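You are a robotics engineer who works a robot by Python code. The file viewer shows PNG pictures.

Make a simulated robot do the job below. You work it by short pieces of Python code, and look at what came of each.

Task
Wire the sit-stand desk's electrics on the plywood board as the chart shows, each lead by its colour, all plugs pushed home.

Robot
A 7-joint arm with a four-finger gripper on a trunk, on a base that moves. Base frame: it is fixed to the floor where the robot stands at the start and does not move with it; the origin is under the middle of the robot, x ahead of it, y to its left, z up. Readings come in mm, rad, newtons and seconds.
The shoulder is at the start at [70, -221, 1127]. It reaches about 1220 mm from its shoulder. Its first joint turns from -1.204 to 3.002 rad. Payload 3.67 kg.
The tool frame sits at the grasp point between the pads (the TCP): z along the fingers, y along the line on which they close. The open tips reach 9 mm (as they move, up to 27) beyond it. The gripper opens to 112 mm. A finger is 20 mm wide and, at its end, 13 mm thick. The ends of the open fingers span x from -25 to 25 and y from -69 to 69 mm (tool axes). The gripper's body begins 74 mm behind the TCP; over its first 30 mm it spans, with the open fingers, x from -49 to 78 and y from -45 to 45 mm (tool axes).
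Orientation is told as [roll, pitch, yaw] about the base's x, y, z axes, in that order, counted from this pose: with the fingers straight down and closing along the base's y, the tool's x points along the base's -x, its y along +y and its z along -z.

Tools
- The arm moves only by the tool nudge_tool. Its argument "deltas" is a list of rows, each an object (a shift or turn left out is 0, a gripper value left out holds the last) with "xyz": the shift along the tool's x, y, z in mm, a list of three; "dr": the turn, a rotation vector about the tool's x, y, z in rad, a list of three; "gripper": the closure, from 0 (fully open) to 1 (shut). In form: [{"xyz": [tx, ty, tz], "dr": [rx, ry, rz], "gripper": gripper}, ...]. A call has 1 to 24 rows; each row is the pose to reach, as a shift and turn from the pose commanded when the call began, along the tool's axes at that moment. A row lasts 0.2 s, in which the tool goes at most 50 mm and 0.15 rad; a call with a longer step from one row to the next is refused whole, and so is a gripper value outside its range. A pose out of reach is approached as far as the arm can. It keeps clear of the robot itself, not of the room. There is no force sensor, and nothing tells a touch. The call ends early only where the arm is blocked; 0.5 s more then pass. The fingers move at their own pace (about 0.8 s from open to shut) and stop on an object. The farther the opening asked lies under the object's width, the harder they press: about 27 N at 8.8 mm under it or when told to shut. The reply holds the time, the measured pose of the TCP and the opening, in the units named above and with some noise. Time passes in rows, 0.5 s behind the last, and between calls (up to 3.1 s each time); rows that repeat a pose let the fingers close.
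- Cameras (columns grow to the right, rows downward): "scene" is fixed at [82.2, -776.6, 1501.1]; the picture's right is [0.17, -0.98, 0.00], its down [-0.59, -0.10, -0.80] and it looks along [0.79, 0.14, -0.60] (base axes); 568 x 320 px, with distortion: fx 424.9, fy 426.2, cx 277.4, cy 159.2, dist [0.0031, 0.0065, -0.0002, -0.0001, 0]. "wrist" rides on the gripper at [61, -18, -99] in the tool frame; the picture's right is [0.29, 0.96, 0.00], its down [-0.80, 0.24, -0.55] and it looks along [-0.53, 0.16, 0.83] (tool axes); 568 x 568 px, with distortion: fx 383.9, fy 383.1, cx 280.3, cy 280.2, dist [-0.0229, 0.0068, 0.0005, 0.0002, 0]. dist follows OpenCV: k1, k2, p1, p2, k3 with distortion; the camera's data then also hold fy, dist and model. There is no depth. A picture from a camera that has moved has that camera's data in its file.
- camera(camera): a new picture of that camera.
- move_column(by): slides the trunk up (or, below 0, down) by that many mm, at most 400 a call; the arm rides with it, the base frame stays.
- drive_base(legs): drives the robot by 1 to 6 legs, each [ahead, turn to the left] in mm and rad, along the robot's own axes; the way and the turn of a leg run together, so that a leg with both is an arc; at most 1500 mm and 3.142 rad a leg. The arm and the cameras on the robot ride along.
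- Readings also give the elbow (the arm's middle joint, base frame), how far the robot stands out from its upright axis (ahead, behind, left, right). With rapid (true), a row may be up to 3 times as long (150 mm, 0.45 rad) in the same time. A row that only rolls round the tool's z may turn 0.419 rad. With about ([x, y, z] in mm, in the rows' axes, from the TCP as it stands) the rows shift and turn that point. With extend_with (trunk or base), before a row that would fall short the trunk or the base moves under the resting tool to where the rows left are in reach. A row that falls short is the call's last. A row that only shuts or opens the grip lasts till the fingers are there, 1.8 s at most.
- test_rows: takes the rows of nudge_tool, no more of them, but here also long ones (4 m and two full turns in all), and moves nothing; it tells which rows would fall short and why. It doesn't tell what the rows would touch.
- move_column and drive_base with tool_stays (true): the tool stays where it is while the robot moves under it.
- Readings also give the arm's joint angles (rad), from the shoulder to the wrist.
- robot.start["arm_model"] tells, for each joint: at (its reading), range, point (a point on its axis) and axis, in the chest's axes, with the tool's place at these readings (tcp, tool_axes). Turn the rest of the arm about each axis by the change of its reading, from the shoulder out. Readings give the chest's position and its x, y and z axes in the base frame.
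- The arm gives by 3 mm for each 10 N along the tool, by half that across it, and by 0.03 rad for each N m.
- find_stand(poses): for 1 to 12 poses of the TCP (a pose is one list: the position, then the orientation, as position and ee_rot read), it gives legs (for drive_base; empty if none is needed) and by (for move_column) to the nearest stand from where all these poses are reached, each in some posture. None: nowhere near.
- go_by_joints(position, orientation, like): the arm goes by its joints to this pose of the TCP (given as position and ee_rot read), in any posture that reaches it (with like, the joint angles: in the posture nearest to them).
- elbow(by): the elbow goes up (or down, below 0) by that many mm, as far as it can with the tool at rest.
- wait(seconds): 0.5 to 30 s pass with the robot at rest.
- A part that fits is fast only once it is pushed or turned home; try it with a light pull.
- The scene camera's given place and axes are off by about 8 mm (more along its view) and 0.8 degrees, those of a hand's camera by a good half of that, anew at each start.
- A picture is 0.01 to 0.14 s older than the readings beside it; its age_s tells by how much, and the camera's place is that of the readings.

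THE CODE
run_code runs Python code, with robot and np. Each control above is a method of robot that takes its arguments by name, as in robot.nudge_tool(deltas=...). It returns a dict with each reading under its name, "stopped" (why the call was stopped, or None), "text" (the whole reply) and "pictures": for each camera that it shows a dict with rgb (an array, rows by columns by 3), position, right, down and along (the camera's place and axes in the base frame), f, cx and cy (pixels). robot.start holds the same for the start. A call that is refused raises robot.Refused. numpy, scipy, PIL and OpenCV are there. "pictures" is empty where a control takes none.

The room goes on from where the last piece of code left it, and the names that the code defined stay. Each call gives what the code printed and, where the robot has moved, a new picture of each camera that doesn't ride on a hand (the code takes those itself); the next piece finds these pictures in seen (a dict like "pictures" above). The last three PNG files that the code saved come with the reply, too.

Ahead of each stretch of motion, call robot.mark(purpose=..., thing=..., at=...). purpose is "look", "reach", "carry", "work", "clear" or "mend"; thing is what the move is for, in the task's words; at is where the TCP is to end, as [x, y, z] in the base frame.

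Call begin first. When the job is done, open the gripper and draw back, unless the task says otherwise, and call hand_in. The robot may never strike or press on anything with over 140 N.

Request:
begin()

```text
The code runs in /workdir/runs/start0.
time_s: 0.0
position: [393.5, -550.0, 1163.7]
ee_rot: [0.0, 0.0, 0.0]
gripper_width: 111.8
joint angles: [2.96, -0.108, -0.925, 2.178, 0.258, -0.955, -1.065]
elbow: [187.1, -195.6, 1632.9]
trunk travel left (down, up): [-575.0, 265.0]
robot x, y, heading: [1.5, -3.1, -0.002]
stands out: [458.0, 280.0, 300.0, 629.0]
chest position: [-0.3, -0.0, 1127.0]
chest axes: [[1.0, 0.0, -0.0001], [0.0, 1.0, 0.0004], [0.0001, -0.0004, 1.0]]
at 0 s; pictures: scene
```

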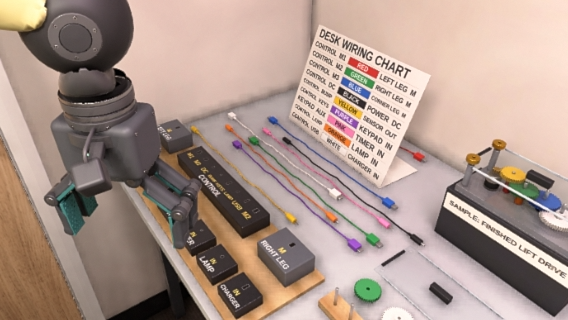

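```python
from PIL import Image
import json
print({k:(v if k!='pictures' else list(v.keys())) for k,v in robot.start.items()})
p=robot.start['pictures']['scene']
print({k:v for k,v in p.items() if k!='rgb'})
Image.fromarray(p['rgb']).resize((568*3,320*3),Image.LANCZOS).save('s0.png')
w=robot.camera(camera='wrist')
print(w['text'])
pw=w['pictures']['wrist']
print({k:v for k,v in pw.items() if k!='rgb'})
Image.fromarray(pw['rgb']).resize((568*2,568*2),Image.LANCZOS).save('w0.png')
```

```text
{'stopped': None, 'text': 'time_s: 0.0\nposition: [393.5, -550.0, 1163.7]\nee_rot: [0.0, 0.0, 0.0]\ngripper_width: 111.8\njoint angles: [2.96, -0.108, -0.925, 2.178, 0.258, -0.955, -1.065]\nelbow: [187.1, -195.6, 1632.9]\ntrunk travel left (down, up): [-575.0, 265.0]\nrobot x, y, heading: [1.5, -3.1, -0.002]\nstands out: [458.0, 280.0, 300.0, 629.0]\nchest position: [-0.3, -0.0, 1127.0]\nchest axes: [[1.0, 0.0, -0.0001], [0.0, 1.0, 0.0004], [0.0001, -0.0004, 1.0]]', 'time_s': 0.0, 'position': [393.5, -550.0, 1163.7], 'ee_rot': [0.0, 0.0, 0.0], 'gripper_width': 111.8, 'joint angles': [2.96, -0.108, -0.925, 2.178, 0.258, -0.955, -1.065], 'elbow': [187.1, -195.6, 1632.9], 'trunk travel left (down, up)': [-575.0, 265.0], 'robot x, y, heading': [1.5, -3.1, -0.002], 'stands out': [458.0, 280.0, 300.0, 629.0], 'chest position': [-0.3, -0.0, 1127.0], 'chest axes': [[1.0, 0.0, -0.0001], [0.0, 1.0, 0.0004], [0.0001, -0.0004, 1.0]], 'pictures': ['scene', 'wrist'], 'arm_model': {'at': [2.96008, -0.10856, -0.92572, 2.17904, 0.25848, -0.95417, -1.065], 'range': [[-1.15192, 2.96706], [-0.40143, 2.56563], [-2.56563, 2.56563], [0.03491, 2.51327], [-2.86234, 2.86234], [-2.00713, 2.00713], [-3.00197, 3.00197]], 'point': [[69.9, -135.7, 0.1], [69.9, -221.1, 0.2], [97.9, -204.1, 152.7], [185.4, -193.6, 507.8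], [264.2, -316.6, 447.9], [393.4, -549.6, 259.3], [393.4, -549.7, 204.3]], 'axis': [[0.0, -1.0, 0.0004], [0.9836, -0.0001, -0.1805], [0.1794, 0.1086, 0.9778], [0.7742, 0.5977, -0.2085], [0.3956, -0.714, -0.5777], [-0.8748, -0.4845, -0.0002], [0.0006, -0.0005, -1.0]], 'slides': [False, False, False, False, False, False, False], 'tcp': [393.5, -549.8, 37.8], 'tool_axes': [[-1.0, 0.0, -0.0006], [0.0, 1.0, -0.0005], [0.0006, -0.0005, -1.0]]}}
{'position': array([  82.2, -776.6, 1501.1]), 'right': array([ 0.1747, -0.9846,  0.    ]), 'down': array([-0.5864, -0.104 , -0.8033]), 'along': array([ 0.791 ,  0.1403, -0.5955]), 'f': 424.9, 'cx': 277.4, 'cy': 159.2, 'fy': 426.2, 'dist': array([ 0.0031,  0.0065, -0.0002, -0.0001,  0.    ]), 'model': 'radial', 'age_s': 0.022}
taken
{'position': array([ 332.5, -568.3, 1263.9]), 'right': array([-2.889e-01,  9.574e-01, -4.000e-04]), 'down': array([0.7968, 0.2407, 0.5543]), 'along': array([ 0.5307,  0.1598, -0.8324]), 'f': 383.9, 'cx': 280.3, 'cy': 280.2, 'fy': 383.1, 'dist': array([-0.0229,  0.0068,  0.0005,  0.0002,  0.    ]), 'model': 'radial', 'age_s': 0.048}
at 0 s; pictures: s0.png, w0.png
```

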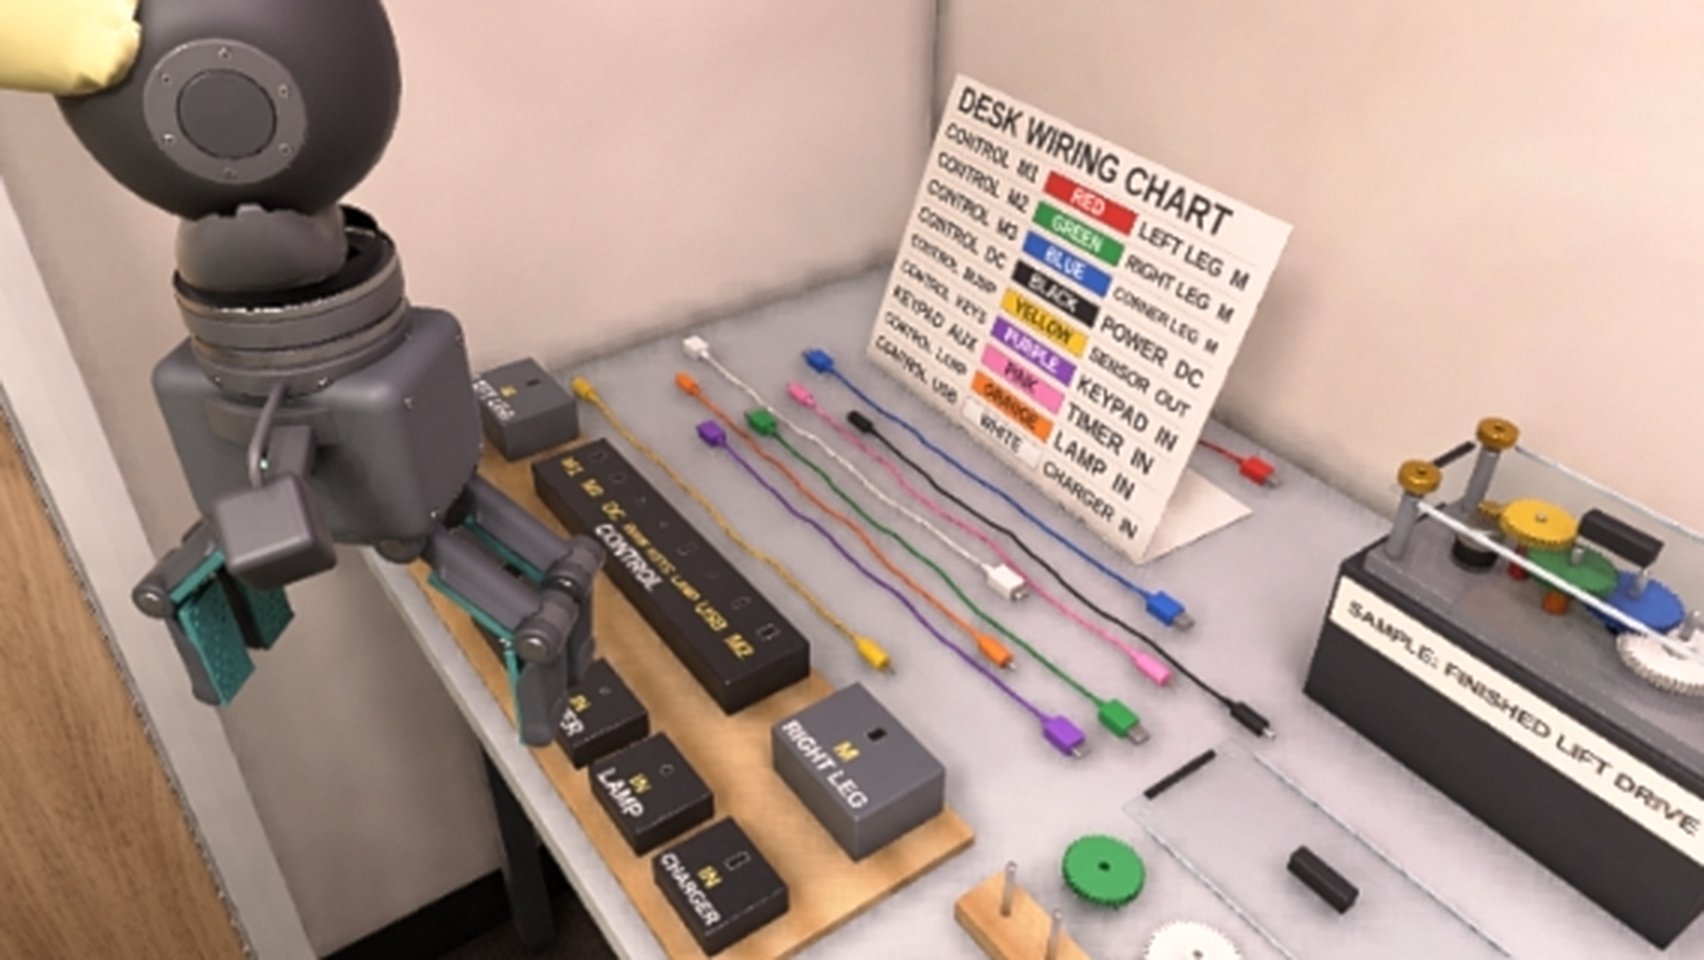

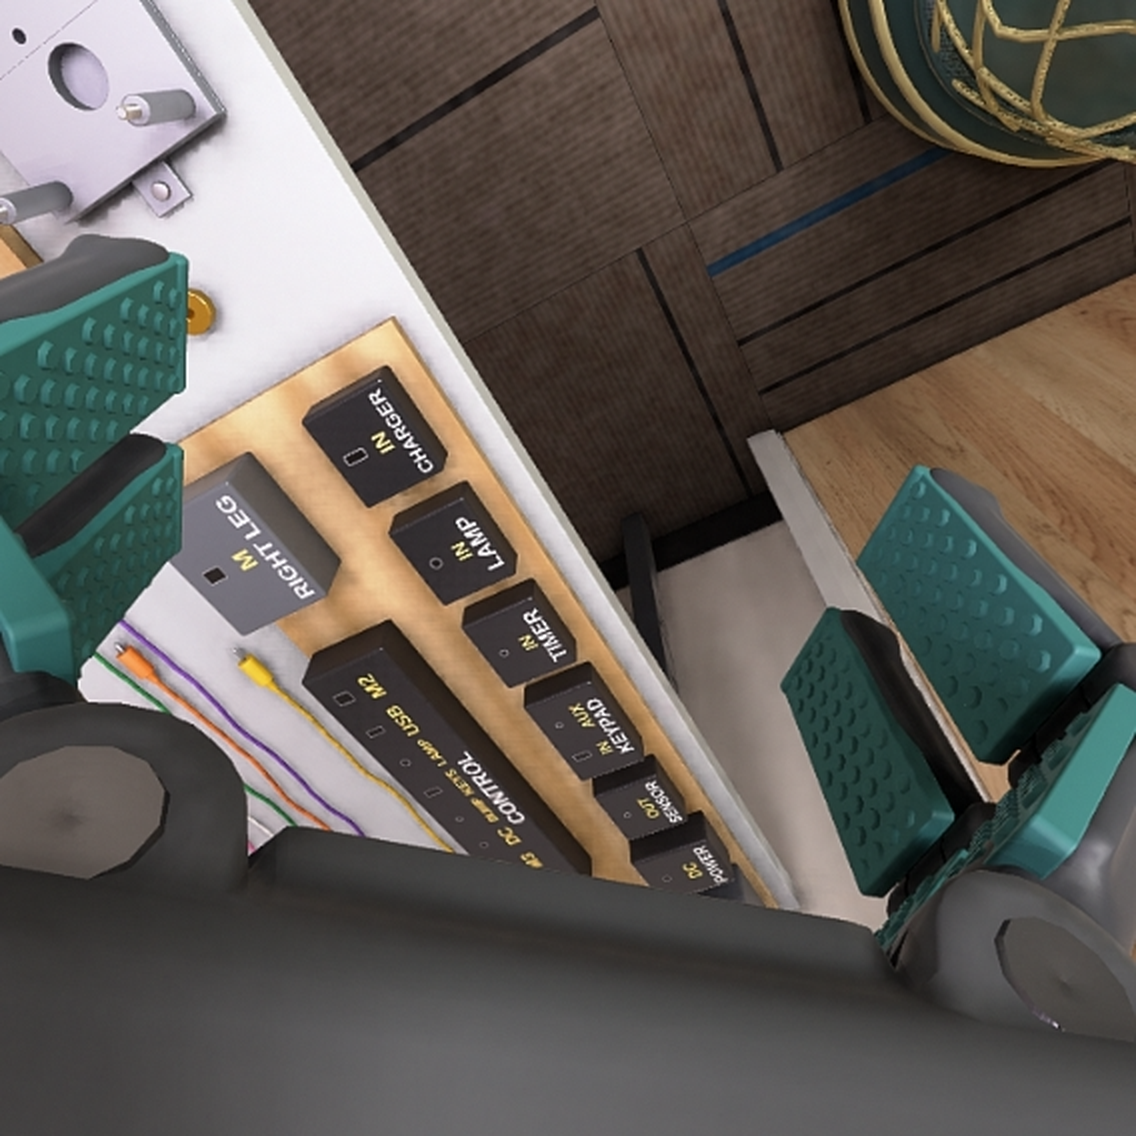

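```python
import cv2
from scipy.spatial.transform import Rotation as Rot
np.set_printoptions(precision=3,suppress=True,linewidth=160)
def camR(p): return np.array([p['right'],p['down'],p['along']],float)
def Kmat(p): return np.array([[p['f'],0,p['cx']],[0,p['fy'],p['cy']],[0,0,1.]])
def ray(p,uv):
    x=cv2.undistortPoints(np.array([[uv]],float),Kmat(p),np.array(p['dist'],float))[0,0]
    d=camR(p).T@np.array([x[0],x[1],1.]); return np.array(p['position'],float),d/np.linalg.norm(d)
def proj(p,X):
    X=np.atleast_2d(np.array(X,float)); Xc=(X-p['position'])@camR(p).T
    uv,_=cv2.projectPoints(Xc,np.zeros(3),np.zeros(3),Kmat(p),np.array(p['dist'],float))
    return uv[:,0,:].squeeze()
def onz(p,uv,z):
    o,d=ray(p,uv); return o+d*(z-o[2])/d[2]
def tri(obs):
    A=np.zeros((3,3));b=np.zeros(3);rs=[]
    for p,uv in obs:
        o,d=ray(p,uv);M=np.eye(3)-np.outer(d,d);A+=M;b+=M@o;rs.append((o,M))
    X=np.linalg.solve(A,b); return X,[round(float(np.linalg.norm(M@(X-o))),2) for o,M in rs]
def crop(p,box,s,name,grid=0):
    im=Image.fromarray(p['rgb']).crop(box).resize(((box[2]-box[0])*s,(box[3]-box[1])*s),Image.BICUBIC)
    a=np.array(im)
    if grid:
        for x in range((box[0]//grid+1)*grid,box[2],grid):
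            X=int((x-box[0]+.5)*s); cv2.line(a,(X,0),(X,10),(255,255,0),1); cv2.putText(a,str(x),(X-12,22),0,0.4,(255,255,0),1)
        for y in range((box[1]//grid+1)*grid,box[3],grid):
            Y=int((y-box[1]+.5)*s); cv2.line(a,(0,Y),(10,Y),(255,255,0),1); cv2.putText(a,str(y),(12,Y+4),0,0.4,(255,255,0),1)
    Image.fromarray(a).save(name)
S0=p;W0=pw
def S3(u,v): return (u/3-1/3,v/3-1/3)
def W2(u,v): return (u/2-.25,v/2-.25)
for n,a,b in [('charger',(737,861),(356,457)),('lamp',(667,770),(436,563)),('timer',(604,691),(504,653)),('rleg',(877,735),(214,576)),('M2',(768,632),(344,699)),('USB',(741,603),(375,733)),('yellow',(875,655),(256,672)),('orange',(995,652),(137,662))]:
    print(n,tri([(S0,S3(*a)),(W0,W2(*b))]))
crop(S0,(270,15,440,195),6,'chart.png')
```

```text
charger (array([ 570.153, -629.393,  827.863]), [2.28, 2.28])
lamp (array([ 633.569, -565.281,  828.434]), [2.51, 2.51])
timer (array([ 691.494, -502.193,  834.947]), [3.12, 3.12])
rleg (array([ 669.455, -703.197,  851.216]), [2.74, 2.74])
M2 (array([ 761.126, -607.099,  845.086]), [2.86, 2.86])
USB (array([ 789.603, -579.489,  844.938]), [3.3, 3.3])
yellow (array([ 798.01 , -683.261,  799.73 ]), [3.52, 3.52])
orange (array([ 814.887, -775.348,  801.204]), [2.61, 2.61])
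at 0 s; pictures: chart.png
```

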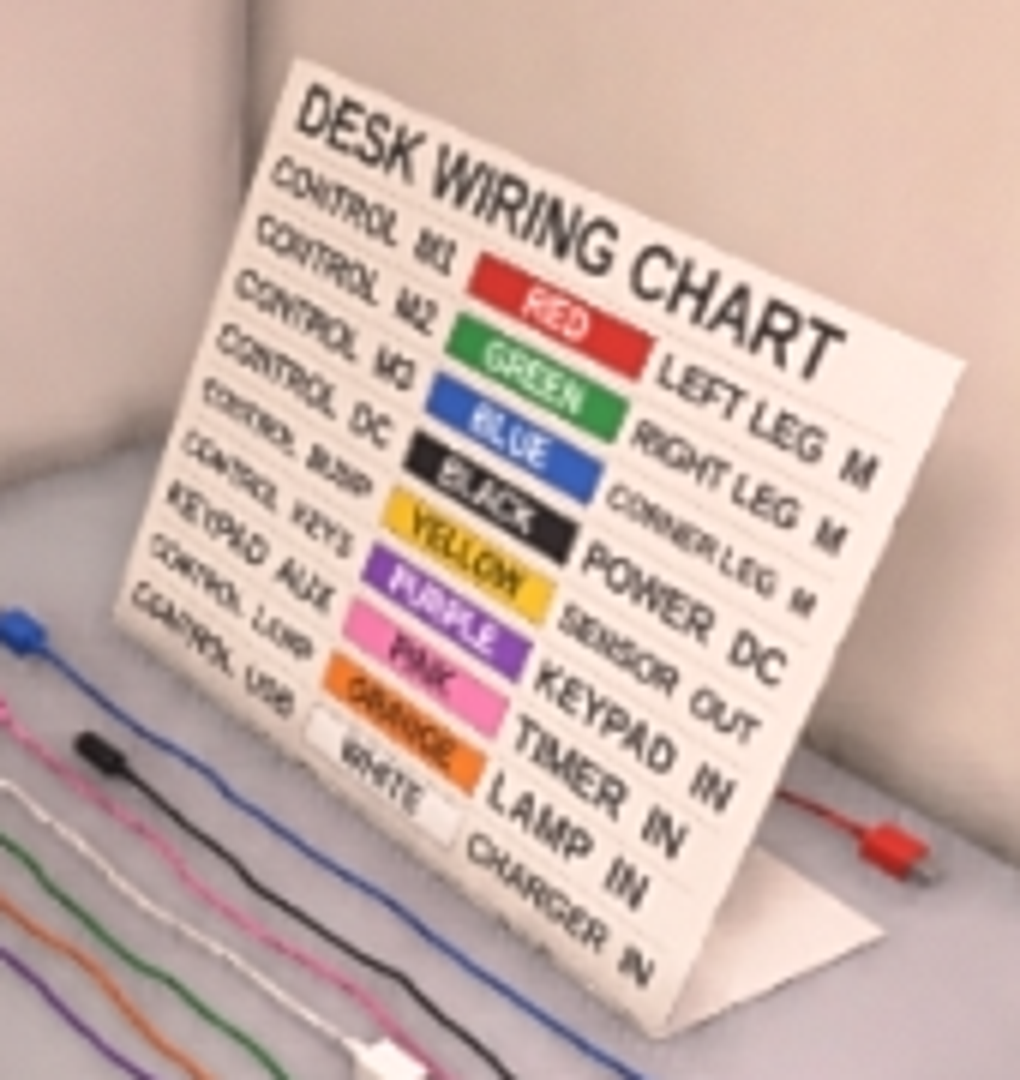

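```python
def topview(p,z,xr,yr,s,name,step=100):
    xs=np.arange(xr[1],xr[0],-1/s); ys=np.arange(yr[1],yr[0],-1/s)
    Y,X=np.meshgrid(ys,xs); P=np.stack([X.ravel(),Y.ravel(),np.full(X.size,z)],1)
    Xc=(P-p['position'])@camR(p).T
    x=Xc[:,0]/Xc[:,2];y=Xc[:,1]/Xc[:,2];r2=x*x+y*y;k=p['dist']
    f=1+k[0]*r2+k[1]*r2*r2
    u=p['f']*(x*f+2*k[2]*x*y+k[3]*(r2+2*x*x))+p['cx'];v=p['fy']*(y*f+k[2]*(r2+2*y*y)+2*k[3]*x*y)+p['cy']
    a=cv2.remap(p['rgb'],u.reshape(X.shape).astype('f'),v.reshape(X.shape).astype('f'),cv2.INTER_CUBIC)
    for x in range(xr[0],xr[1],step):
        r=int((xr[1]-x)*s);cv2.line(a,(0,r),(a.shape[1],r),(0,255,255),1);cv2.putText(a,str(x),(2,r-2),0,.5,(255,255,0),1)
    for y in range(yr[0],yr[1],step):
        c=int((yr[1]-y)*s);cv2.line(a,(c,0),(c,a.shape[0]),(0,255,255),1);cv2.putText(a,str(y),(c+2,14),0,.5,(255,255,0),1)
    Image.fromarray(a).save(name)
topview(S0,797,(300,1600),(-1400,100),0.9,'top.png')
topview(W0,797,(200,1200),(-1100,100),0.9,'topw.png')
```

```text
at 0 s; pictures: top.png, topw.png
```

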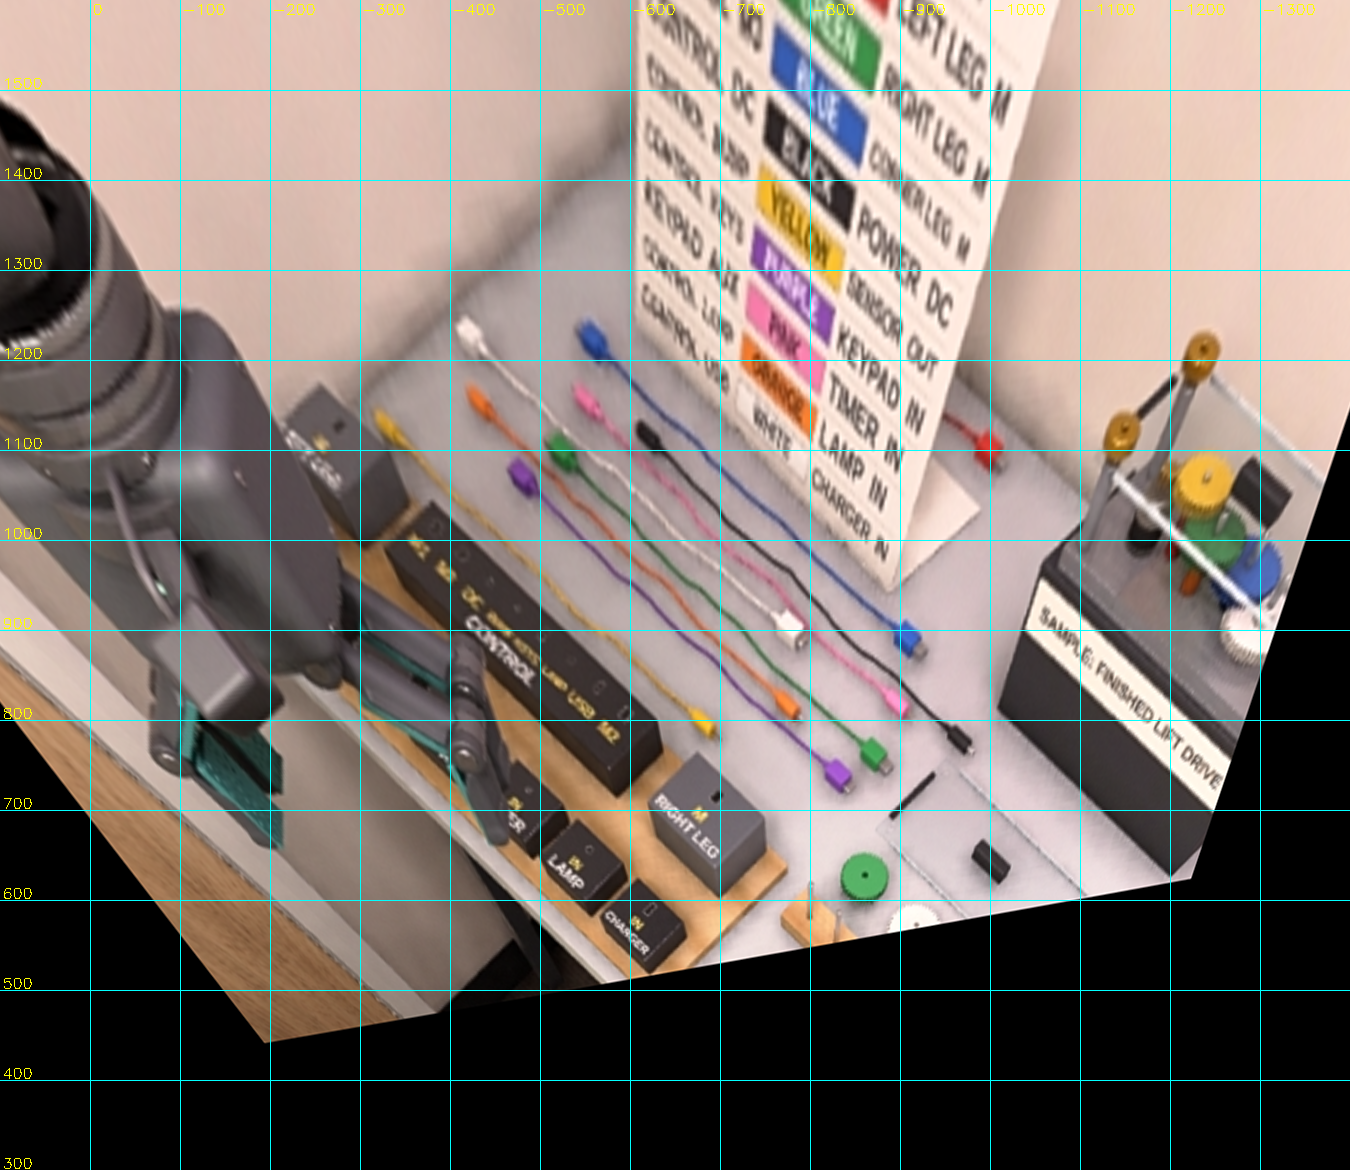

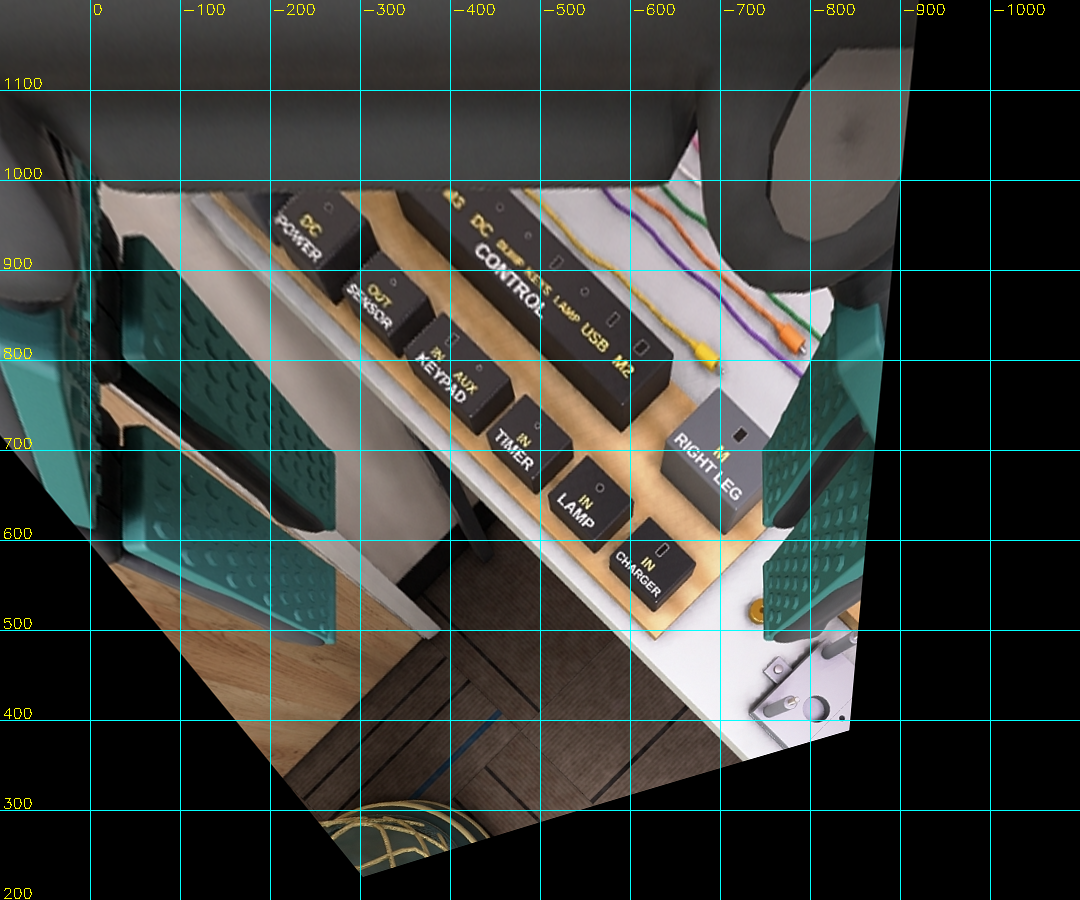

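```python
AM=robot.start['arm_model']
Q0=np.array(AM['at']);QR=np.array(AM['range']);PT=np.array(AM['point']);AX=np.array(AM['axis']);AX/=np.linalg.norm(AX,axis=1)[:,None]
TCP0=np.array(AM['tcp']);TR0=np.array(AM['tool_axes']).T
u_,s_,vt_=np.linalg.svd(TR0);TR0=u_@vt_
def rotm(a,t):
    K=np.array([[0,-a[2],a[1]],[a[2],0,-a[0]],[-a[1],a[0],0]]);return np.eye(3)+np.sin(t)*K+(1-np.cos(t))*K@K
def fk(q):
    R=np.eye(3);t=np.zeros(3);ps=[];ax=[]
    for i in range(7):
        ps.append(R@PT[i]+t);ax.append(R@AX[i])
        Ri=rotm(AX[i],q[i]-Q0[i]);t=R@(PT[i]-Ri@PT[i])+t;R=R@Ri
    return R@TCP0+t,R@TR0,np.array(ps),np.array(ax)
def ik(P,R,q,it=60,null=0.0):
    q=np.array(q,float)
    for k in range(it):
        p,r,ps,ax=fk(q)
        e=np.r_[(P-p)/300,Rot.from_matrix(R@r.T).as_rotvec()]
        if np.linalg.norm(e)<1e-4: break
        J=np.vstack([np.cross(ax,p-ps).T/300,ax.T])
        free=np.ones(7)
        for _ in range(3):
            Jf=J*free
            dq=Jf.T@np.linalg.solve(Jf@Jf.T+1e-3*np.eye(6),e)
            bad=((q+dq>QR[:,1])&(q>=QR[:,1]-1e-6))|((q+dq<QR[:,0])&(q<=QR[:,0]+1e-6))
            if not (bad&(free>0)).any():break
            free[bad]=0
        m=np.abs(dq).max()
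        if m>0.3:dq*=0.3/m
        q=np.clip(q+dq,QR[:,0],QR[:,1])
    return q,np.linalg.norm(e)
print(fk(np.zeros(7))[0],fk(np.zeros(7))[2],fk(np.zeros(7))[3])
# table frame
a=onz(W0,W2(394,318),805);b=onz(W0,W2(778,905),805)
print(a,b,np.degrees(np.arctan2(*(b-a)[1::-1])))
a=onz(W0,W2(250,0),795);b=onz(W0,W2(795,905),795)
print(a,b,np.degrees(np.arctan2(*(b-a)[1::-1])))
ang=np.radians(46.0)
U=np.array([np.cos(ang),np.sin(ang),0]);V=np.array([np.sin(ang),-np.cos(ang),0]);Z=np.array([0,0,1.])
def T(X): X=np.array(X,float);return np.array([X@U,X@V,X[...,2]]).T
def B(u,v,z): return u*U+v*V+z*Z
for n,uv,z in [('wallL1',(560,365),795),('wallL2',(890,270),795),('wallB',(1240,425),795),('wallB2',(1340,500),795),('chartBL',(868,352),795),('chartBR',(1140,565),795),('foot',(1250,512),795),('red',(1255,468),800),
  ('yL',(585,388),800),('yR',(875,655),800),('puL',(710,433),800),('puR',(1062,735),800),('oL',(687,383),800),('oR',(995,652),800),('gL',(760,422),800),('gR',(1118,718),800),('wL',(695,347),800),('wR',(1005,580),800),('piL',(800,395),800),('piR',(1152,667),800),('kL',(860,421),800),('kR',(1247,718),800),('bL',(818,361),800),('bR',(1165,607),800),
  ('lleg',(533,383),851),('M1',(600,456),845),('M2',(768,632),845),('rleg',(877,735),851),('charger',(737,861),828),('sample',(1305,692),795)]:
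    print(n,T(onz(S0,S3(*uv),z)))
print(T(a),T(b))
```

```text
[   69.973  -221.663 -1221.469] [[   69.9    -135.7       0.1  ]
 [   69.912  -221.1       0.069]
 [   69.903  -221.123  -155.909]
 [   33.373  -221.314  -519.953]
 [   69.916  -221.409  -673.547]
 [   69.907  -221.484  -999.969]
 [   69.959  -221.572 -1054.969]] [[ 0.    -1.     0.   ]
 [-1.    -0.    -0.   ]
 [ 0.    -0.001 -1.   ]
 [ 0.     1.    -0.   ]
 [ 0.    -0.001 -1.   ]
 [-0.    -1.     0.001]
 [ 0.    -0.    -1.   ]]
[ 487.279 -625.605  805.   ] [ 969.524 -142.484  805.   ] 45.051930346539855
[ 354.23  -723.791  795.   ] [ 978.33 -115.93  795.  ] 44.24476152682026
wallL1 [ 601.713 1041.952  795.   ]
wallL2 [ 567.028 1456.975  795.   ]
wallB [ 105.905 1534.214  795.   ]
wallB2 [ -27.186 1511.607  795.   ]
chartBL [ 431.928 1321.508  795.   ]
chartBR [  16.339 1297.064  795.   ]
foot [   9.228 1431.33   795.   ]
red [  46.423 1482.326  800.   ]
yL [ 538.273 1039.48   800.   ]
yR [  58.911 1045.129  800.   ]
puL [ 394.308 1100.453  800.   ]
puR [ -86.034 1105.26   800.   ]
oL [ 485.399 1128.665  800.   ]
oR [   6.551 1122.996  800.   ]
gL [ 381.74  1150.174  800.   ]
gR [ -98.281 1150.308  800.   ]
wL [ 542.434 1172.44   800.   ]
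wR [  65.394 1186.671  800.   ]
piL [ 398.7   1209.739  800.   ]
piR [ -76.669 1209.964  800.   ]
kL [ 325.496 1230.751  800.   ]
kR [-154.033 1227.288  800.   ]
bL [ 441.652 1262.621  800.   ]
bR [ -35.738 1269.608  800.   ]
lleg [499.607 971.387 851.   ]
M1 [363.318 970.631 845.   ]
M2 [ 88.837 966.715 845.   ]
rleg [-43.089 967.444 851.   ]
charger [-58.151 845.004 828.   ]
sample [-160.035 1288.443  795.   ]
[-274.583  757.599  795.   ] [596.212 784.284 795.   ]
at 0 s; pictures: none, as the robot has not moved
```

```python
ang=np.radians(44.7)
U=np.array([np.cos(ang),np.sin(ang),0]);V=np.array([np.sin(ang),-np.cos(ang),0])
def Rtilt(h,tilt,camlow):
    # fingers point down and towards horizontal h; camlow: camera side (+x) is the lower side
    h=np.array(h,float);h/=np.linalg.norm(h);t=np.radians(tilt)
    z=np.sin(t)*h-np.cos(t)*Z;x=-np.cos(t)*h-np.sin(t)*Z
    if not camlow:x=-x
    return np.array([x,np.cross(z,x),z]).T
def Rz(a): return rotm(Z,a)
rng=np.random.default_rng(0)
def best(P,R,base,hd,zc,n=14):
    Rb=Rz(hd);Pc=Rb.T@(P-np.array([base[0],base[1],zc]));Rc=Rb.T@R
    out=[]
    for i in range(n):
        q=np.array([rng.uniform(0,2.6),rng.uniform(0,1.5),rng.uniform(-2,.5),1.5,rng.uniform(-1.5,1.5),rng.uniform(-1,0),rng.uniform(-2.5,2.5)])
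        q,e=ik(Pc,Rc,q,40)
        if e<1e-3:
            ps=fk(q)[2]
            if ps[3][2]+zc>1050: out.append((np.min(np.minimum(q-QR[:,0],QR[:,1]-q)),q))
    return max(out,key=lambda x:x[0]) if out else (-1,None)
poses=[('yL',B(540,1030,810),Rtilt(U,55,True)),('bL',B(440,1260,810),Rtilt(U,55,True)),('kR',B(-150,1230,810),Rtilt(-U,55,True)),('yR',B(60,1040,810),Rtilt(-U,55,True)),('red',B(60,1480,810),Rtilt(V,15,True)),
 ('ch+',B(-50,845,850),Rtilt(U,35,False)),('ch-',B(-50,845,850),Rtilt(-U,35,False)),('cl+',B(520,845,860),Rtilt(U,35,False)),('M1-',B(370,960,860),Rtilt(-U,35,False)),('v+',B(200,845,850),Rtilt(V,35,False)),('v-',B(200,960,860),Rtilt(-V,35,False))]
import time
t0=time.time()
for (bu,bv,hd,zc) in [(200,370,0,1127),(200,370,-0.4,1127),(230,370,-0.4,1250),(230,370,-0.78,1250),(200,370,0,1250)]:
    print(bu,bv,hd,zc,[(n,round(best(P,R,B(bu,bv,0),hd,zc,8)[0],2)) for n,P,R in poses])
print(time.time()-t0)
```

```text
200 370 0 1127 [('yL', np.float64(0.4)), ('bL', np.float64(0.85)), ('kR', np.float64(0.68)), ('yR', np.float64(0.16)), ('red', np.float64(0.82)), ('ch+', np.float64(0.03)), ('ch-', -1), ('cl+', np.float64(0.07)), ('M1-', np.float64(0.42)), ('v+', -1), ('v-', np.float64(0.33))]
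200 370 -0.4 1127 [('yL', np.float64(0.61)), ('bL', np.float64(1.07)), ('kR', np.float64(0.44)), ('yR', np.float64(0.5)), ('red', np.float64(0.71)), ('ch+', np.float64(0.03)), ('ch-', -1), ('cl+', np.float64(0.27)), ('M1-', np.float64(0.35)), ('v+', -1), ('v-', np.float64(0.51))]
230 370 -0.4 1250 [('yL', np.float64(0.7)), ('bL', np.float64(1.12)), ('kR', np.float64(0.43)), ('yR', np.float64(0.35)), ('red', np.float64(0.87)), ('ch+', np.float64(0.16)), ('ch-', np.float64(0.03)), ('cl+', np.float64(0.3)), ('M1-', np.float64(0.06)), ('v+', -1), ('v-', np.float64(0.56))]
230 370 -0.78 1250 [('yL', np.float64(0.57)), ('bL', np.float64(0.57)), ('kR', np.float64(0.29)), ('yR', np.float64(0.02)), ('red', -1), ('ch+', np.float64(0.25)), ('ch-', np.float64(0.05)), ('cl+', np.float64(0.36)), ('M1-', np.float64(0.12)), ('v+', np.float64(0.04)), ('v-', np.float64(0.68))]
200 370 0 1250 [('yL', np.float64(0.53)), ('bL', np.float64(0.97)), ('kR', np.float64(0.6)), ('yR', np.float64(0.18)), ('red', np.float64(1.0)), ('ch+', np.float64(0.13)), ('ch-', -1), ('cl+', np.float64(0.16)), ('M1-', np.float64(0.49)), ('v+', -1), ('v-', np.float64(0.41))]
8.282235383987427
at 0 s; pictures: none, as the robot has not moved
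```

```python
for (bu,bv,hd,zc) in [(250,250,0,1127),(250,250,0,1250),(250,280,-0.3,1200),(250,200,0,1200),(120,250,0,1200),(250,260,0,1350)]:
    print(bu,bv,hd,zc,[(n,round(float(best(P,R,B(bu,bv,0),hd,zc,14)[0]),2)) for n,P,R in poses])
```

```text
250 250 0 1127 [('yL', 0.61), ('bL', 1.19), ('kR', 0.9), ('yR', 0.56), ('red', 0.58), ('ch+', 0.3), ('ch-', 0.06), ('cl+', 0.2), ('M1-', 0.56), ('v+', -1.0), ('v-', 0.61)]
250 250 0 1250 [('yL', 0.74), ('bL', 1.15), ('kR', 0.8), ('yR', 0.69), ('red', 0.34), ('ch+', 0.38), ('ch-', 0.16), ('cl+', 0.28), ('M1-', 0.63), ('v+', -1.0), ('v-', 0.68)]
250 280 -0.3 1200 [('yL', 0.72), ('bL', 1.14), ('kR', 0.69), ('yR', 0.68), ('red', 0.39), ('ch+', 0.29), ('ch-', 0.12), ('cl+', 0.33), ('M1-', 0.52), ('v+', -1.0), ('v-', 0.69)]
250 200 0 1200 [('yL', 0.8), ('bL', 1.02), ('kR', 0.9), ('yR', 0.39), ('red', -1.0), ('ch+', 0.43), ('ch-', 0.21), ('cl+', 0.33), ('M1-', 0.7), ('v+', -1.0), ('v-', 0.75)]
120 250 0 1200 [('yL', 0.82), ('bL', 1.11), ('kR', 0.65), ('yR', 0.55), ('red', 0.51), ('ch+', 0.19), ('ch-', 0.1), ('cl+', 0.42), ('M1-', 0.74), ('v+', -1.0), ('v-', 0.7)]
250 260 0 1350 [('yL', 0.86), ('bL', 1.02), ('kR', 0.86), ('yR', 0.46), ('red', -1.0), ('ch+', 0.48), ('ch-', 0.27), ('cl+', 0.38), ('M1-', 0.72), ('v+', 0.06), ('v-', 0.76)]
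at 0 s; pictures: none, as the robot has not moved
```

```python
LOG=[]
def Ree(rpy): return Rot.from_euler('xyz',rpy).as_matrix()@np.diag([-1.,1,-1])
def rpy(R): return Rot.from_matrix(R@np.diag([-1.,1,-1])).as_euler('xyz')
def show(r):
    print('t',r['time_s'],'uvz',T(r['position']),'rot',r['ee_rot'],'w',r['gripper_width'],'q',r['joint angles'],'elb',T(r['elbow']).round(),'stopped',r['stopped'])
robot.mark(purpose='reach',thing='the leads and the plywood board',at=[713,-550,1164])
r=robot.drive_base(legs=[[320,0]])
print(r['text'])
w=robot.camera(camera='wrist');print(w.keys())
W1=w['pictures']['wrist'];print({k:v for k,v in W1.items() if k!='rgb'})
crop(W1,(0,0,568,568),2,'w.png')
```

```text
time_s: 2.2
position: [716.6, -552.1, 1165.5]
ee_rot: [0.0, -0.001, -0.001]
gripper_width: 111.8
joint angles: [2.96, -0.108, -0.927, 2.178, 0.258, -0.955, -1.065]
elbow: [508.8, -193.9, 1637.3]
trunk travel left (down, up): [-575.0, 265.0]
robot x, y, heading: [327.1, 0.4, -0.001]
stands out: [456.0, 280.0, 300.0, 629.0]
chest position: [323.6, -0.3, 1126.1]
chest axes: [[1.0, -0.0024, 0.0014], [0.0024, 1.0, 0.0003], [-0.0014, -0.0002, 1.0]]
dict_keys(['stopped', 'text', 'taken', 'pictures'])
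{'position': array([ 654.5, -568.7, 1264.1]), 'right': array([-0.284,  0.959, -0.001]), 'down': array([0.797, 0.237, 0.555]), 'along': array([ 0.532,  0.158, -0.832]), 'f': 383.9, 'cx': 280.3, 'cy': 280.2, 'fy': 383.1, 'dist': array([-0.023,  0.007,  0.001,  0.   ,  0.   ]), 'model': 'radial', 'age_s': 0.04}
at 2 s; pictures: scene, w.png
```

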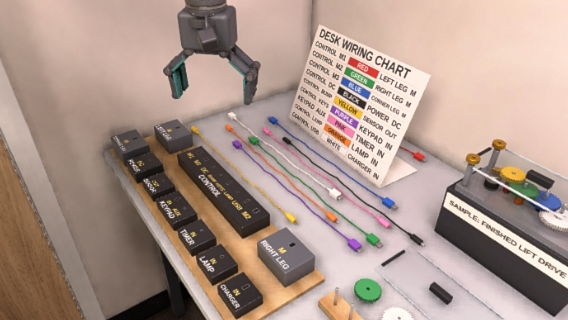

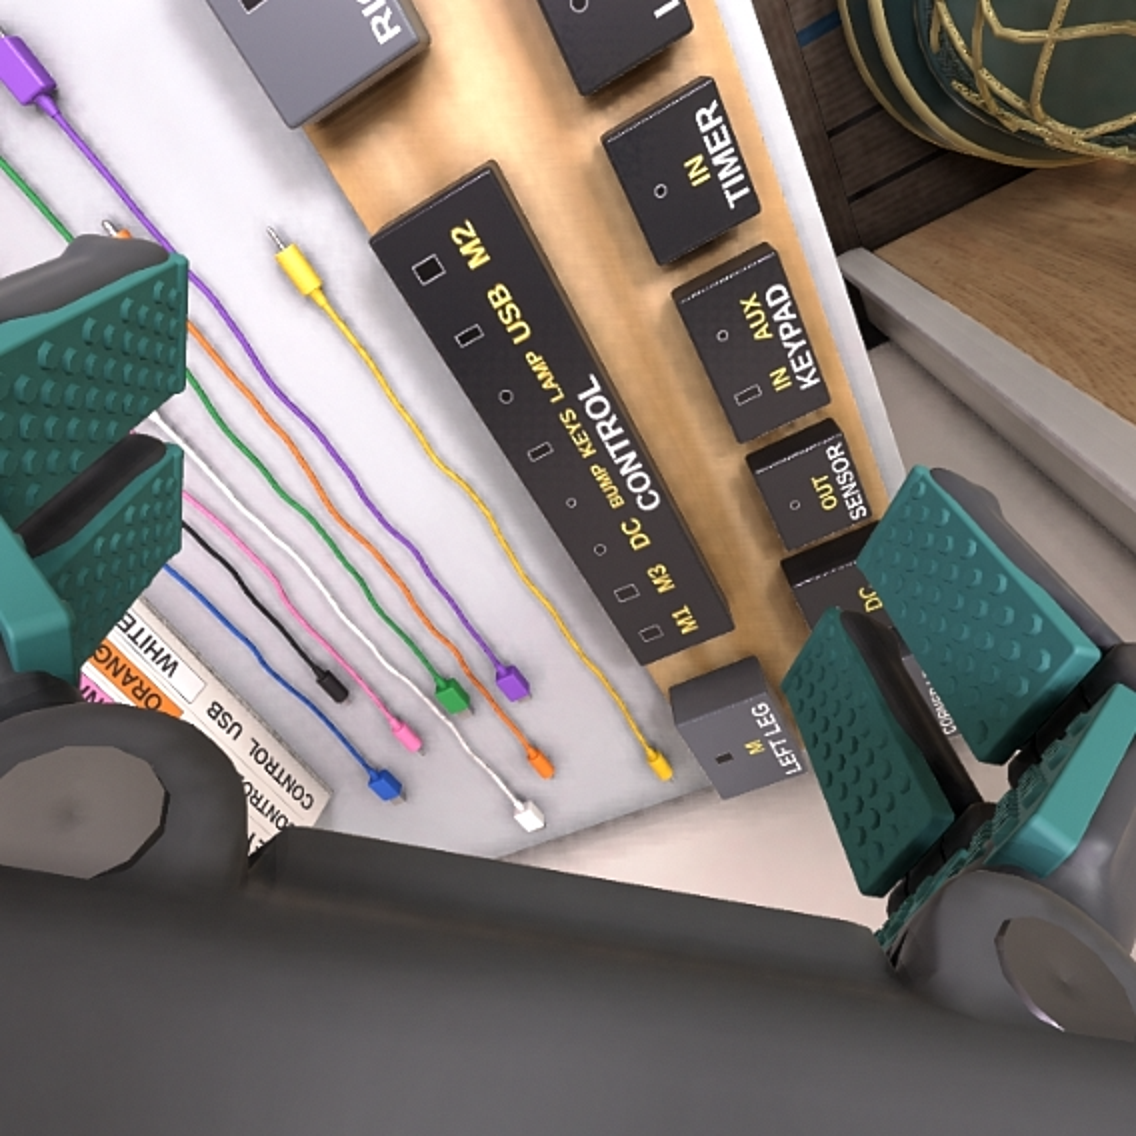

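```python
def snap(cam='wrist',n=6):
    ps=[robot.camera(camera=cam)['pictures'][cam] for i in range(n)]
    p=dict(ps[-1]);p['rgb']=np.clip(np.mean([x['rgb'].astype('f') for x in ps],0)+.5,0,255).astype('uint8')
    for k in('position','right','down','along'):p[k]=np.mean([x[k] for x in ps],0)
    u_,s_,vt_=np.linalg.svd(camR(p));R=u_@vt_;p['right'],p['down'],p['along']=R
    p['sd']=(np.std([x['position'] for x in ps],0),np.std([x['along'] for x in ps],0))
    return p
t0=time.time()
W1=snap('wrist',12);S1=snap('scene',12)
print(time.time()-t0,W1['sd'],W1['position'],camR(W1))
print(robot.camera(camera='wrist'))
crop(S1,(100,100,340,320),5,'s.png',20)
crop(W1,(100,90,260,230),7,'w.png',20)
crop(W1,(140,290,420,430),5,'w2.png',20)
```

```text
14.392039060592651 (array([0., 0., 0.]), array([0., 0., 0.])) [ 654.5 -568.7 1264.1] [[-0.285  0.959 -0.001]
 [ 0.797  0.237  0.555]
 [ 0.532  0.157 -0.832]]
{'stopped': None, 'text': 'taken', 'taken': '', 'pictures': {'wrist': {'position': array([ 654.5, -568.7, 1264.1]), 'right': array([-0.284,  0.959, -0.001]), 'down': array([0.797, 0.237, 0.555]), 'along': array([ 0.532,  0.158, -0.832]), 'f': 383.9, 'cx': 280.3, 'cy': 280.2, 'fy': 383.1, 'dist': array([-0.023,  0.007,  0.001,  0.   ,  0.   ]), 'model': 'radial', 'age_s': 0.04, 'rgb': array([[[216, 213, 220],
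        [218, 214, 221],
        [218, 214, 220],
        ...,
        [ 50,  55,  46],
        [ 51,  55,  46],
        [ 51,  54,  46]],

       [[218, 213, 221],
        [219, 213, 221],
        [220, 214, 222],
        ...,
        [ 51,  55,  47],
        [ 52,  55,  48],
        [ 51,  54,  46]],

       [[214, 207, 216],
        [215, 208, 216],
        [216, 209, 217],
        ...,
        [ 52,  56,  48],
        [ 52,  56,  48],
        [ 51,  54,  46]],

       ...,

       [[ 68,  65,  66],
        [ 67,  64,  65],
        [ 68,  65,  66],
        ...,
        [ 86,  83,  86],
        [ 84,  82,  85],
        [ 86,  84,  87]],

       [[ 68,  65,  66],
        [ 67,  64,  65],
        [ 68,  65,  66],
        ...,
        [ 86,  84,  86],
        [ 84,  81,  84],
        [ 86,  83,  87]],

       [[ 69,  66,  67],
        [ 68,  65,  66],
        [ 67,  65,  66],
        ...,
        [ 88,  85,  87],
        [ 87,  83,  86],
        [ 88,  84,  88]]], shape=(568, 568, 3), dtype=uint8)}}}
at 2 s; pictures: s.png, w.png, w2.png
```

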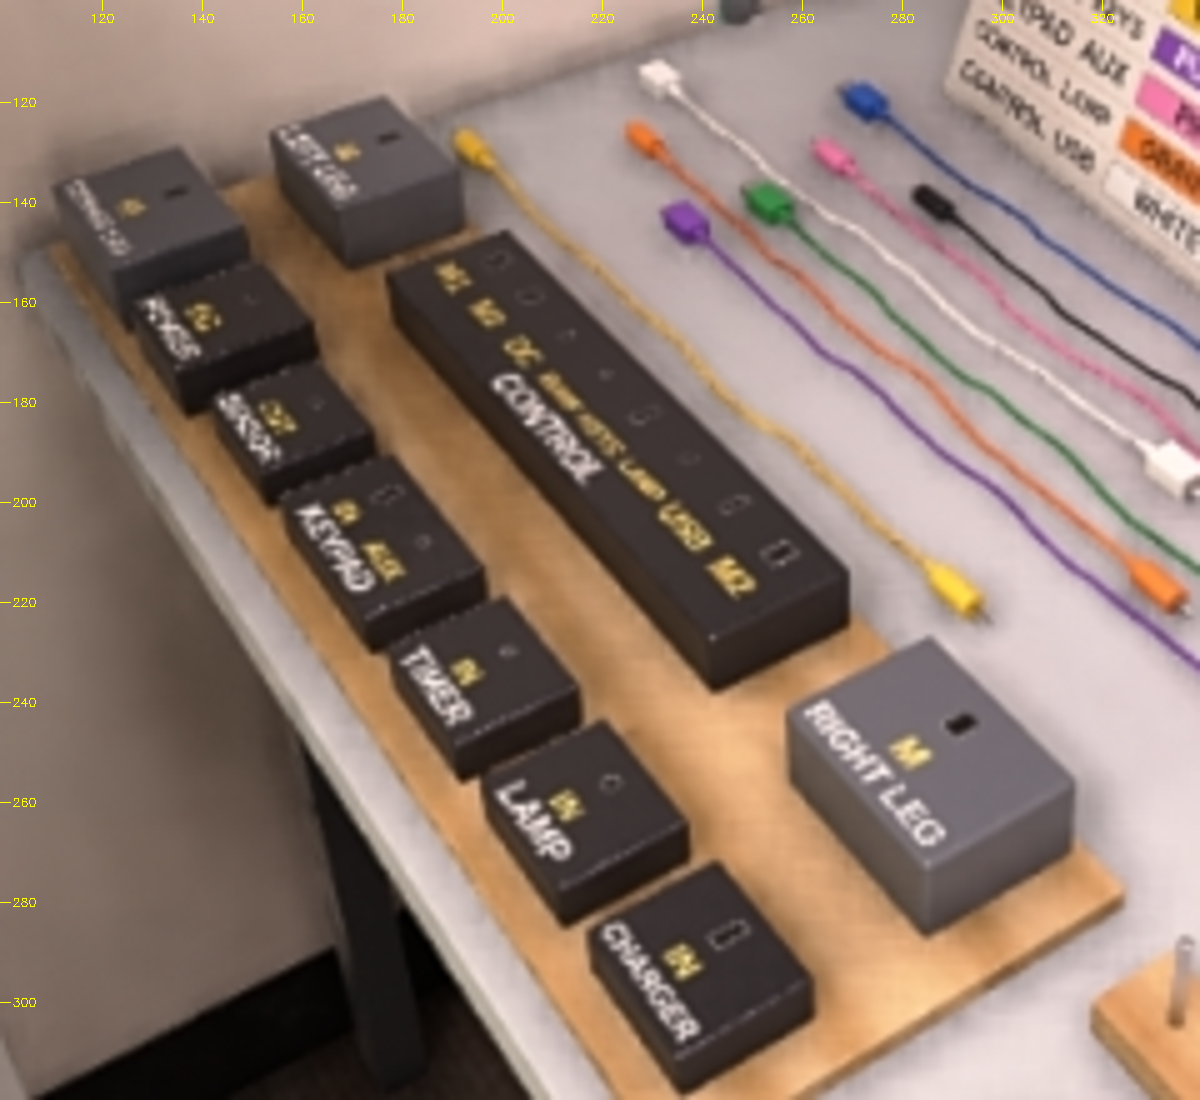

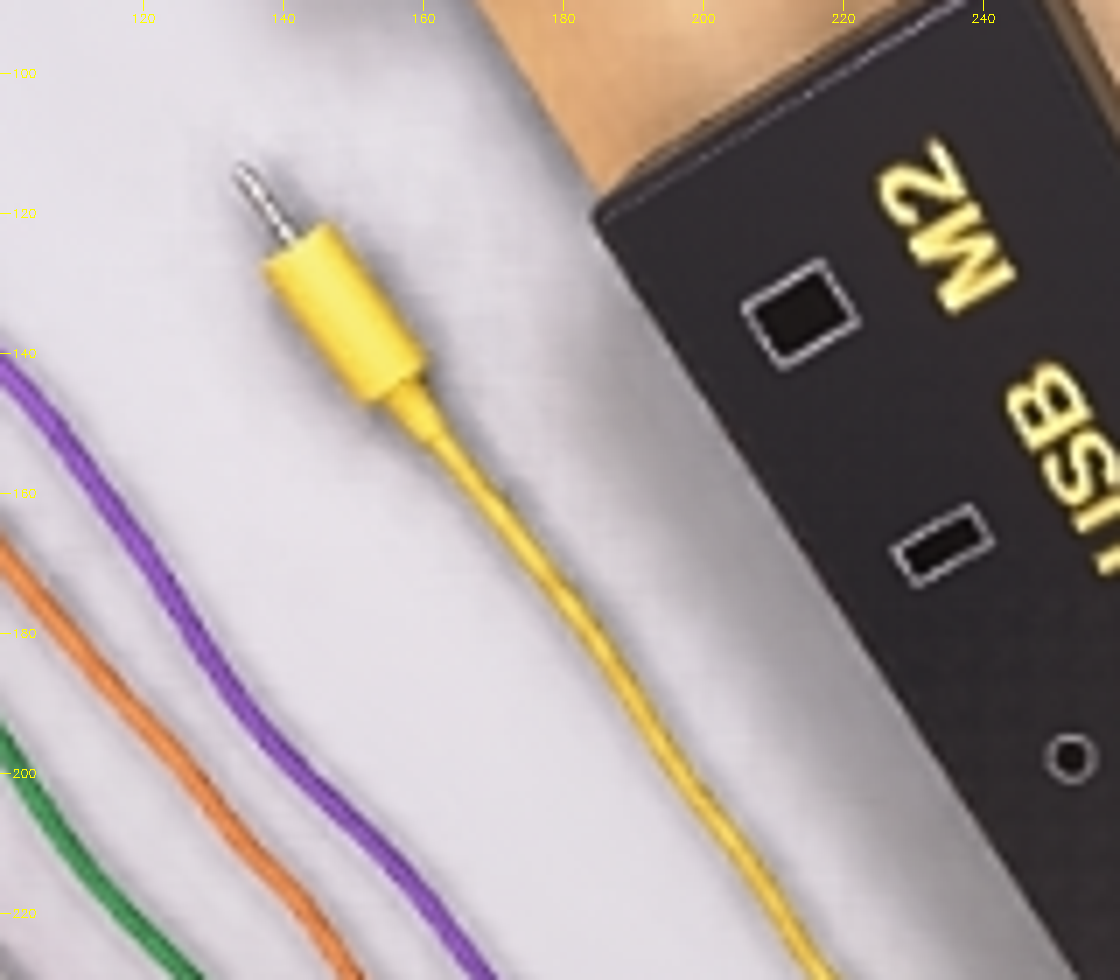

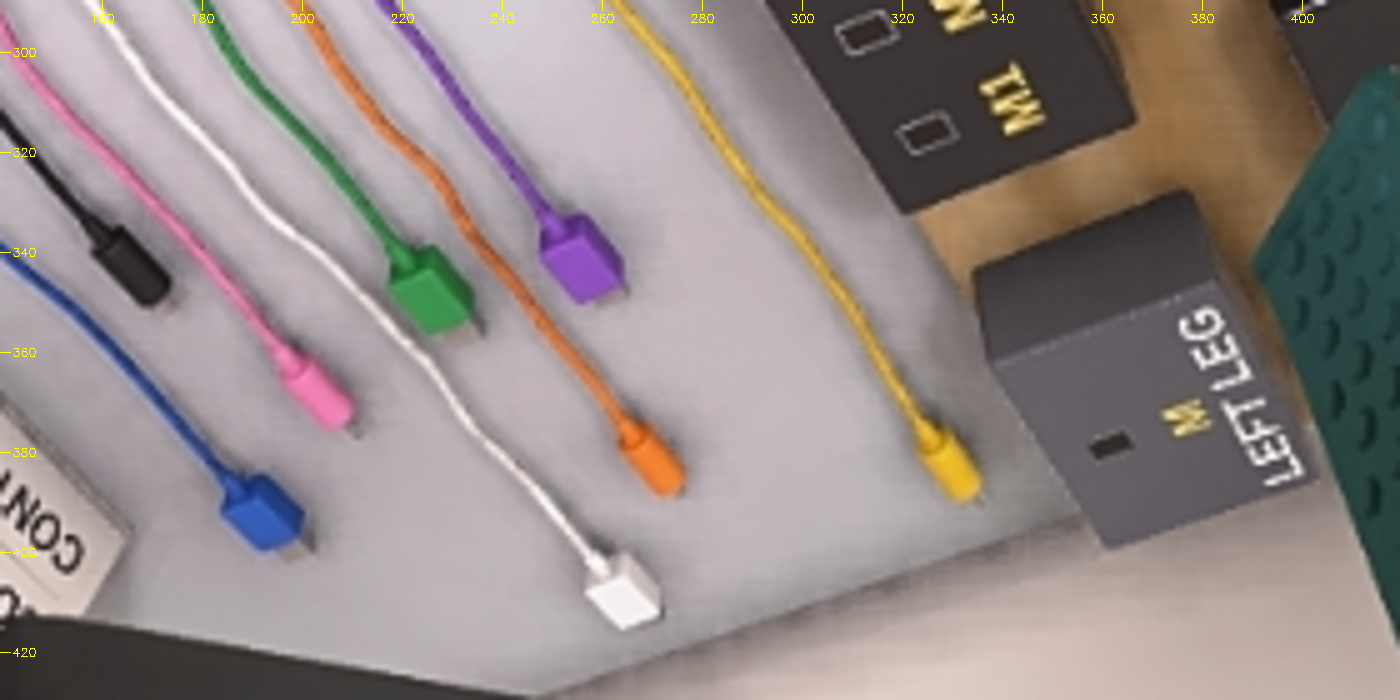

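```python
a=robot.camera(camera='wrist')['pictures']['wrist']['rgb'].astype(int);b=robot.camera(camera='wrist')['pictures']['wrist']['rgb'].astype(int)
print('diff',np.abs(a-b).mean())
for n,a,b in [('timer',(504,653),(660,191)),('M2',(344,699),(428.5,269.5)),('USB',(375,733),(469.5,336)),('LAMP',(405,762),(506,396)),('KEYS',(433,792),(540,452)),('BUMP',(459,819),(571,502)),('DC',(484,845),(600,550)),('AUX',(559,726),(722,335)),('KIN',(583,757),(748,395)),('SENS',(627,815),(795,505)),('lamp',(436,563),(578,3)),('yellow',(256,672),(298,269)),('boardedge',(394,318),None)]:
    if b: X,e=tri([(W0,W2(*a)),(W1,W2(*b))]);print(n,T(X),e)
def C7(x,y): return (100+x/7-.5,90+y/7-.5)
pts={'tip':(240,166),'f1':(264,266),'f2':(330,223),'r1':(366,404),'r2':(427,364),'relief':(430,437)}
Y={k:T(onz(W1,C7(*v),803)) for k,v in pts.items()}
print(Y)
for k,v in {'M2':[(743,311),(822,260),(859,321),(783,369)],'USB':[(892,550),(972,505),(993,542),(916,585)]}.items(): print(k,[T(onz(W1,C7(*x),845)) for x in v])
crop(W1,(0,0,90,130),8,'w.png',20)
crop(W1,(380,220,568,470),4,'w2.png',20)
crop(W1,(0,100,130,350),4,'w3.png',20)
```

```text
diff 0.8650162418170998
timer [141.485 847.547 833.405] [0.67, 0.67]
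M2 [116.636 970.753 844.681] [0.66, 0.66]
USB [156.58  970.49  845.466] [0.37, 0.37]
LAMP [197.217 971.185 842.232] [0.49, 0.49]
KEYS [237.608 970.969 842.725] [0.61, 0.61]
BUMP [277.124 970.568 842.663] [0.69, 0.69]
DC [318.462 970.804 841.816] [0.73, 0.73]
AUX [226.256 847.159 833.692] [0.85, 0.85]
KIN [267.238 846.845 833.081] [0.87, 0.87]
SENS [352.737 846.815 831.513] [0.33, 0.33]
lamp [ 51.437 848.113 833.261] [0.62, 0.62]
yellow [  85.599 1046.064  806.289] [1.05, 1.05]
{'tip': array([  58.819, 1048.541,  803.   ]), 'f1': array([  72.769, 1055.131,  803.   ]), 'f2': array([  72.65 , 1041.322,  803.   ]), 'r1': array([  98.453, 1054.418,  803.   ]), 'r2': array([  98.1  , 1041.286,  803.   ]), 'relief': array([ 108.003, 1048.322,  803.   ])}
M2 [array([111.486, 978.569, 845.   ]), array([110.975, 964.104, 845.   ]), array([120.973, 964.031, 845.   ]), array([121.436, 978.018, 845.   ])]
USB [array([152.783, 978.404, 845.   ]), array([152.688, 963.602, 845.   ]), array([159.218, 963.749, 845.   ]), array([159.327, 978.073, 845.   ])]
at 2 s; pictures: w.png, w2.png, w3.png
```

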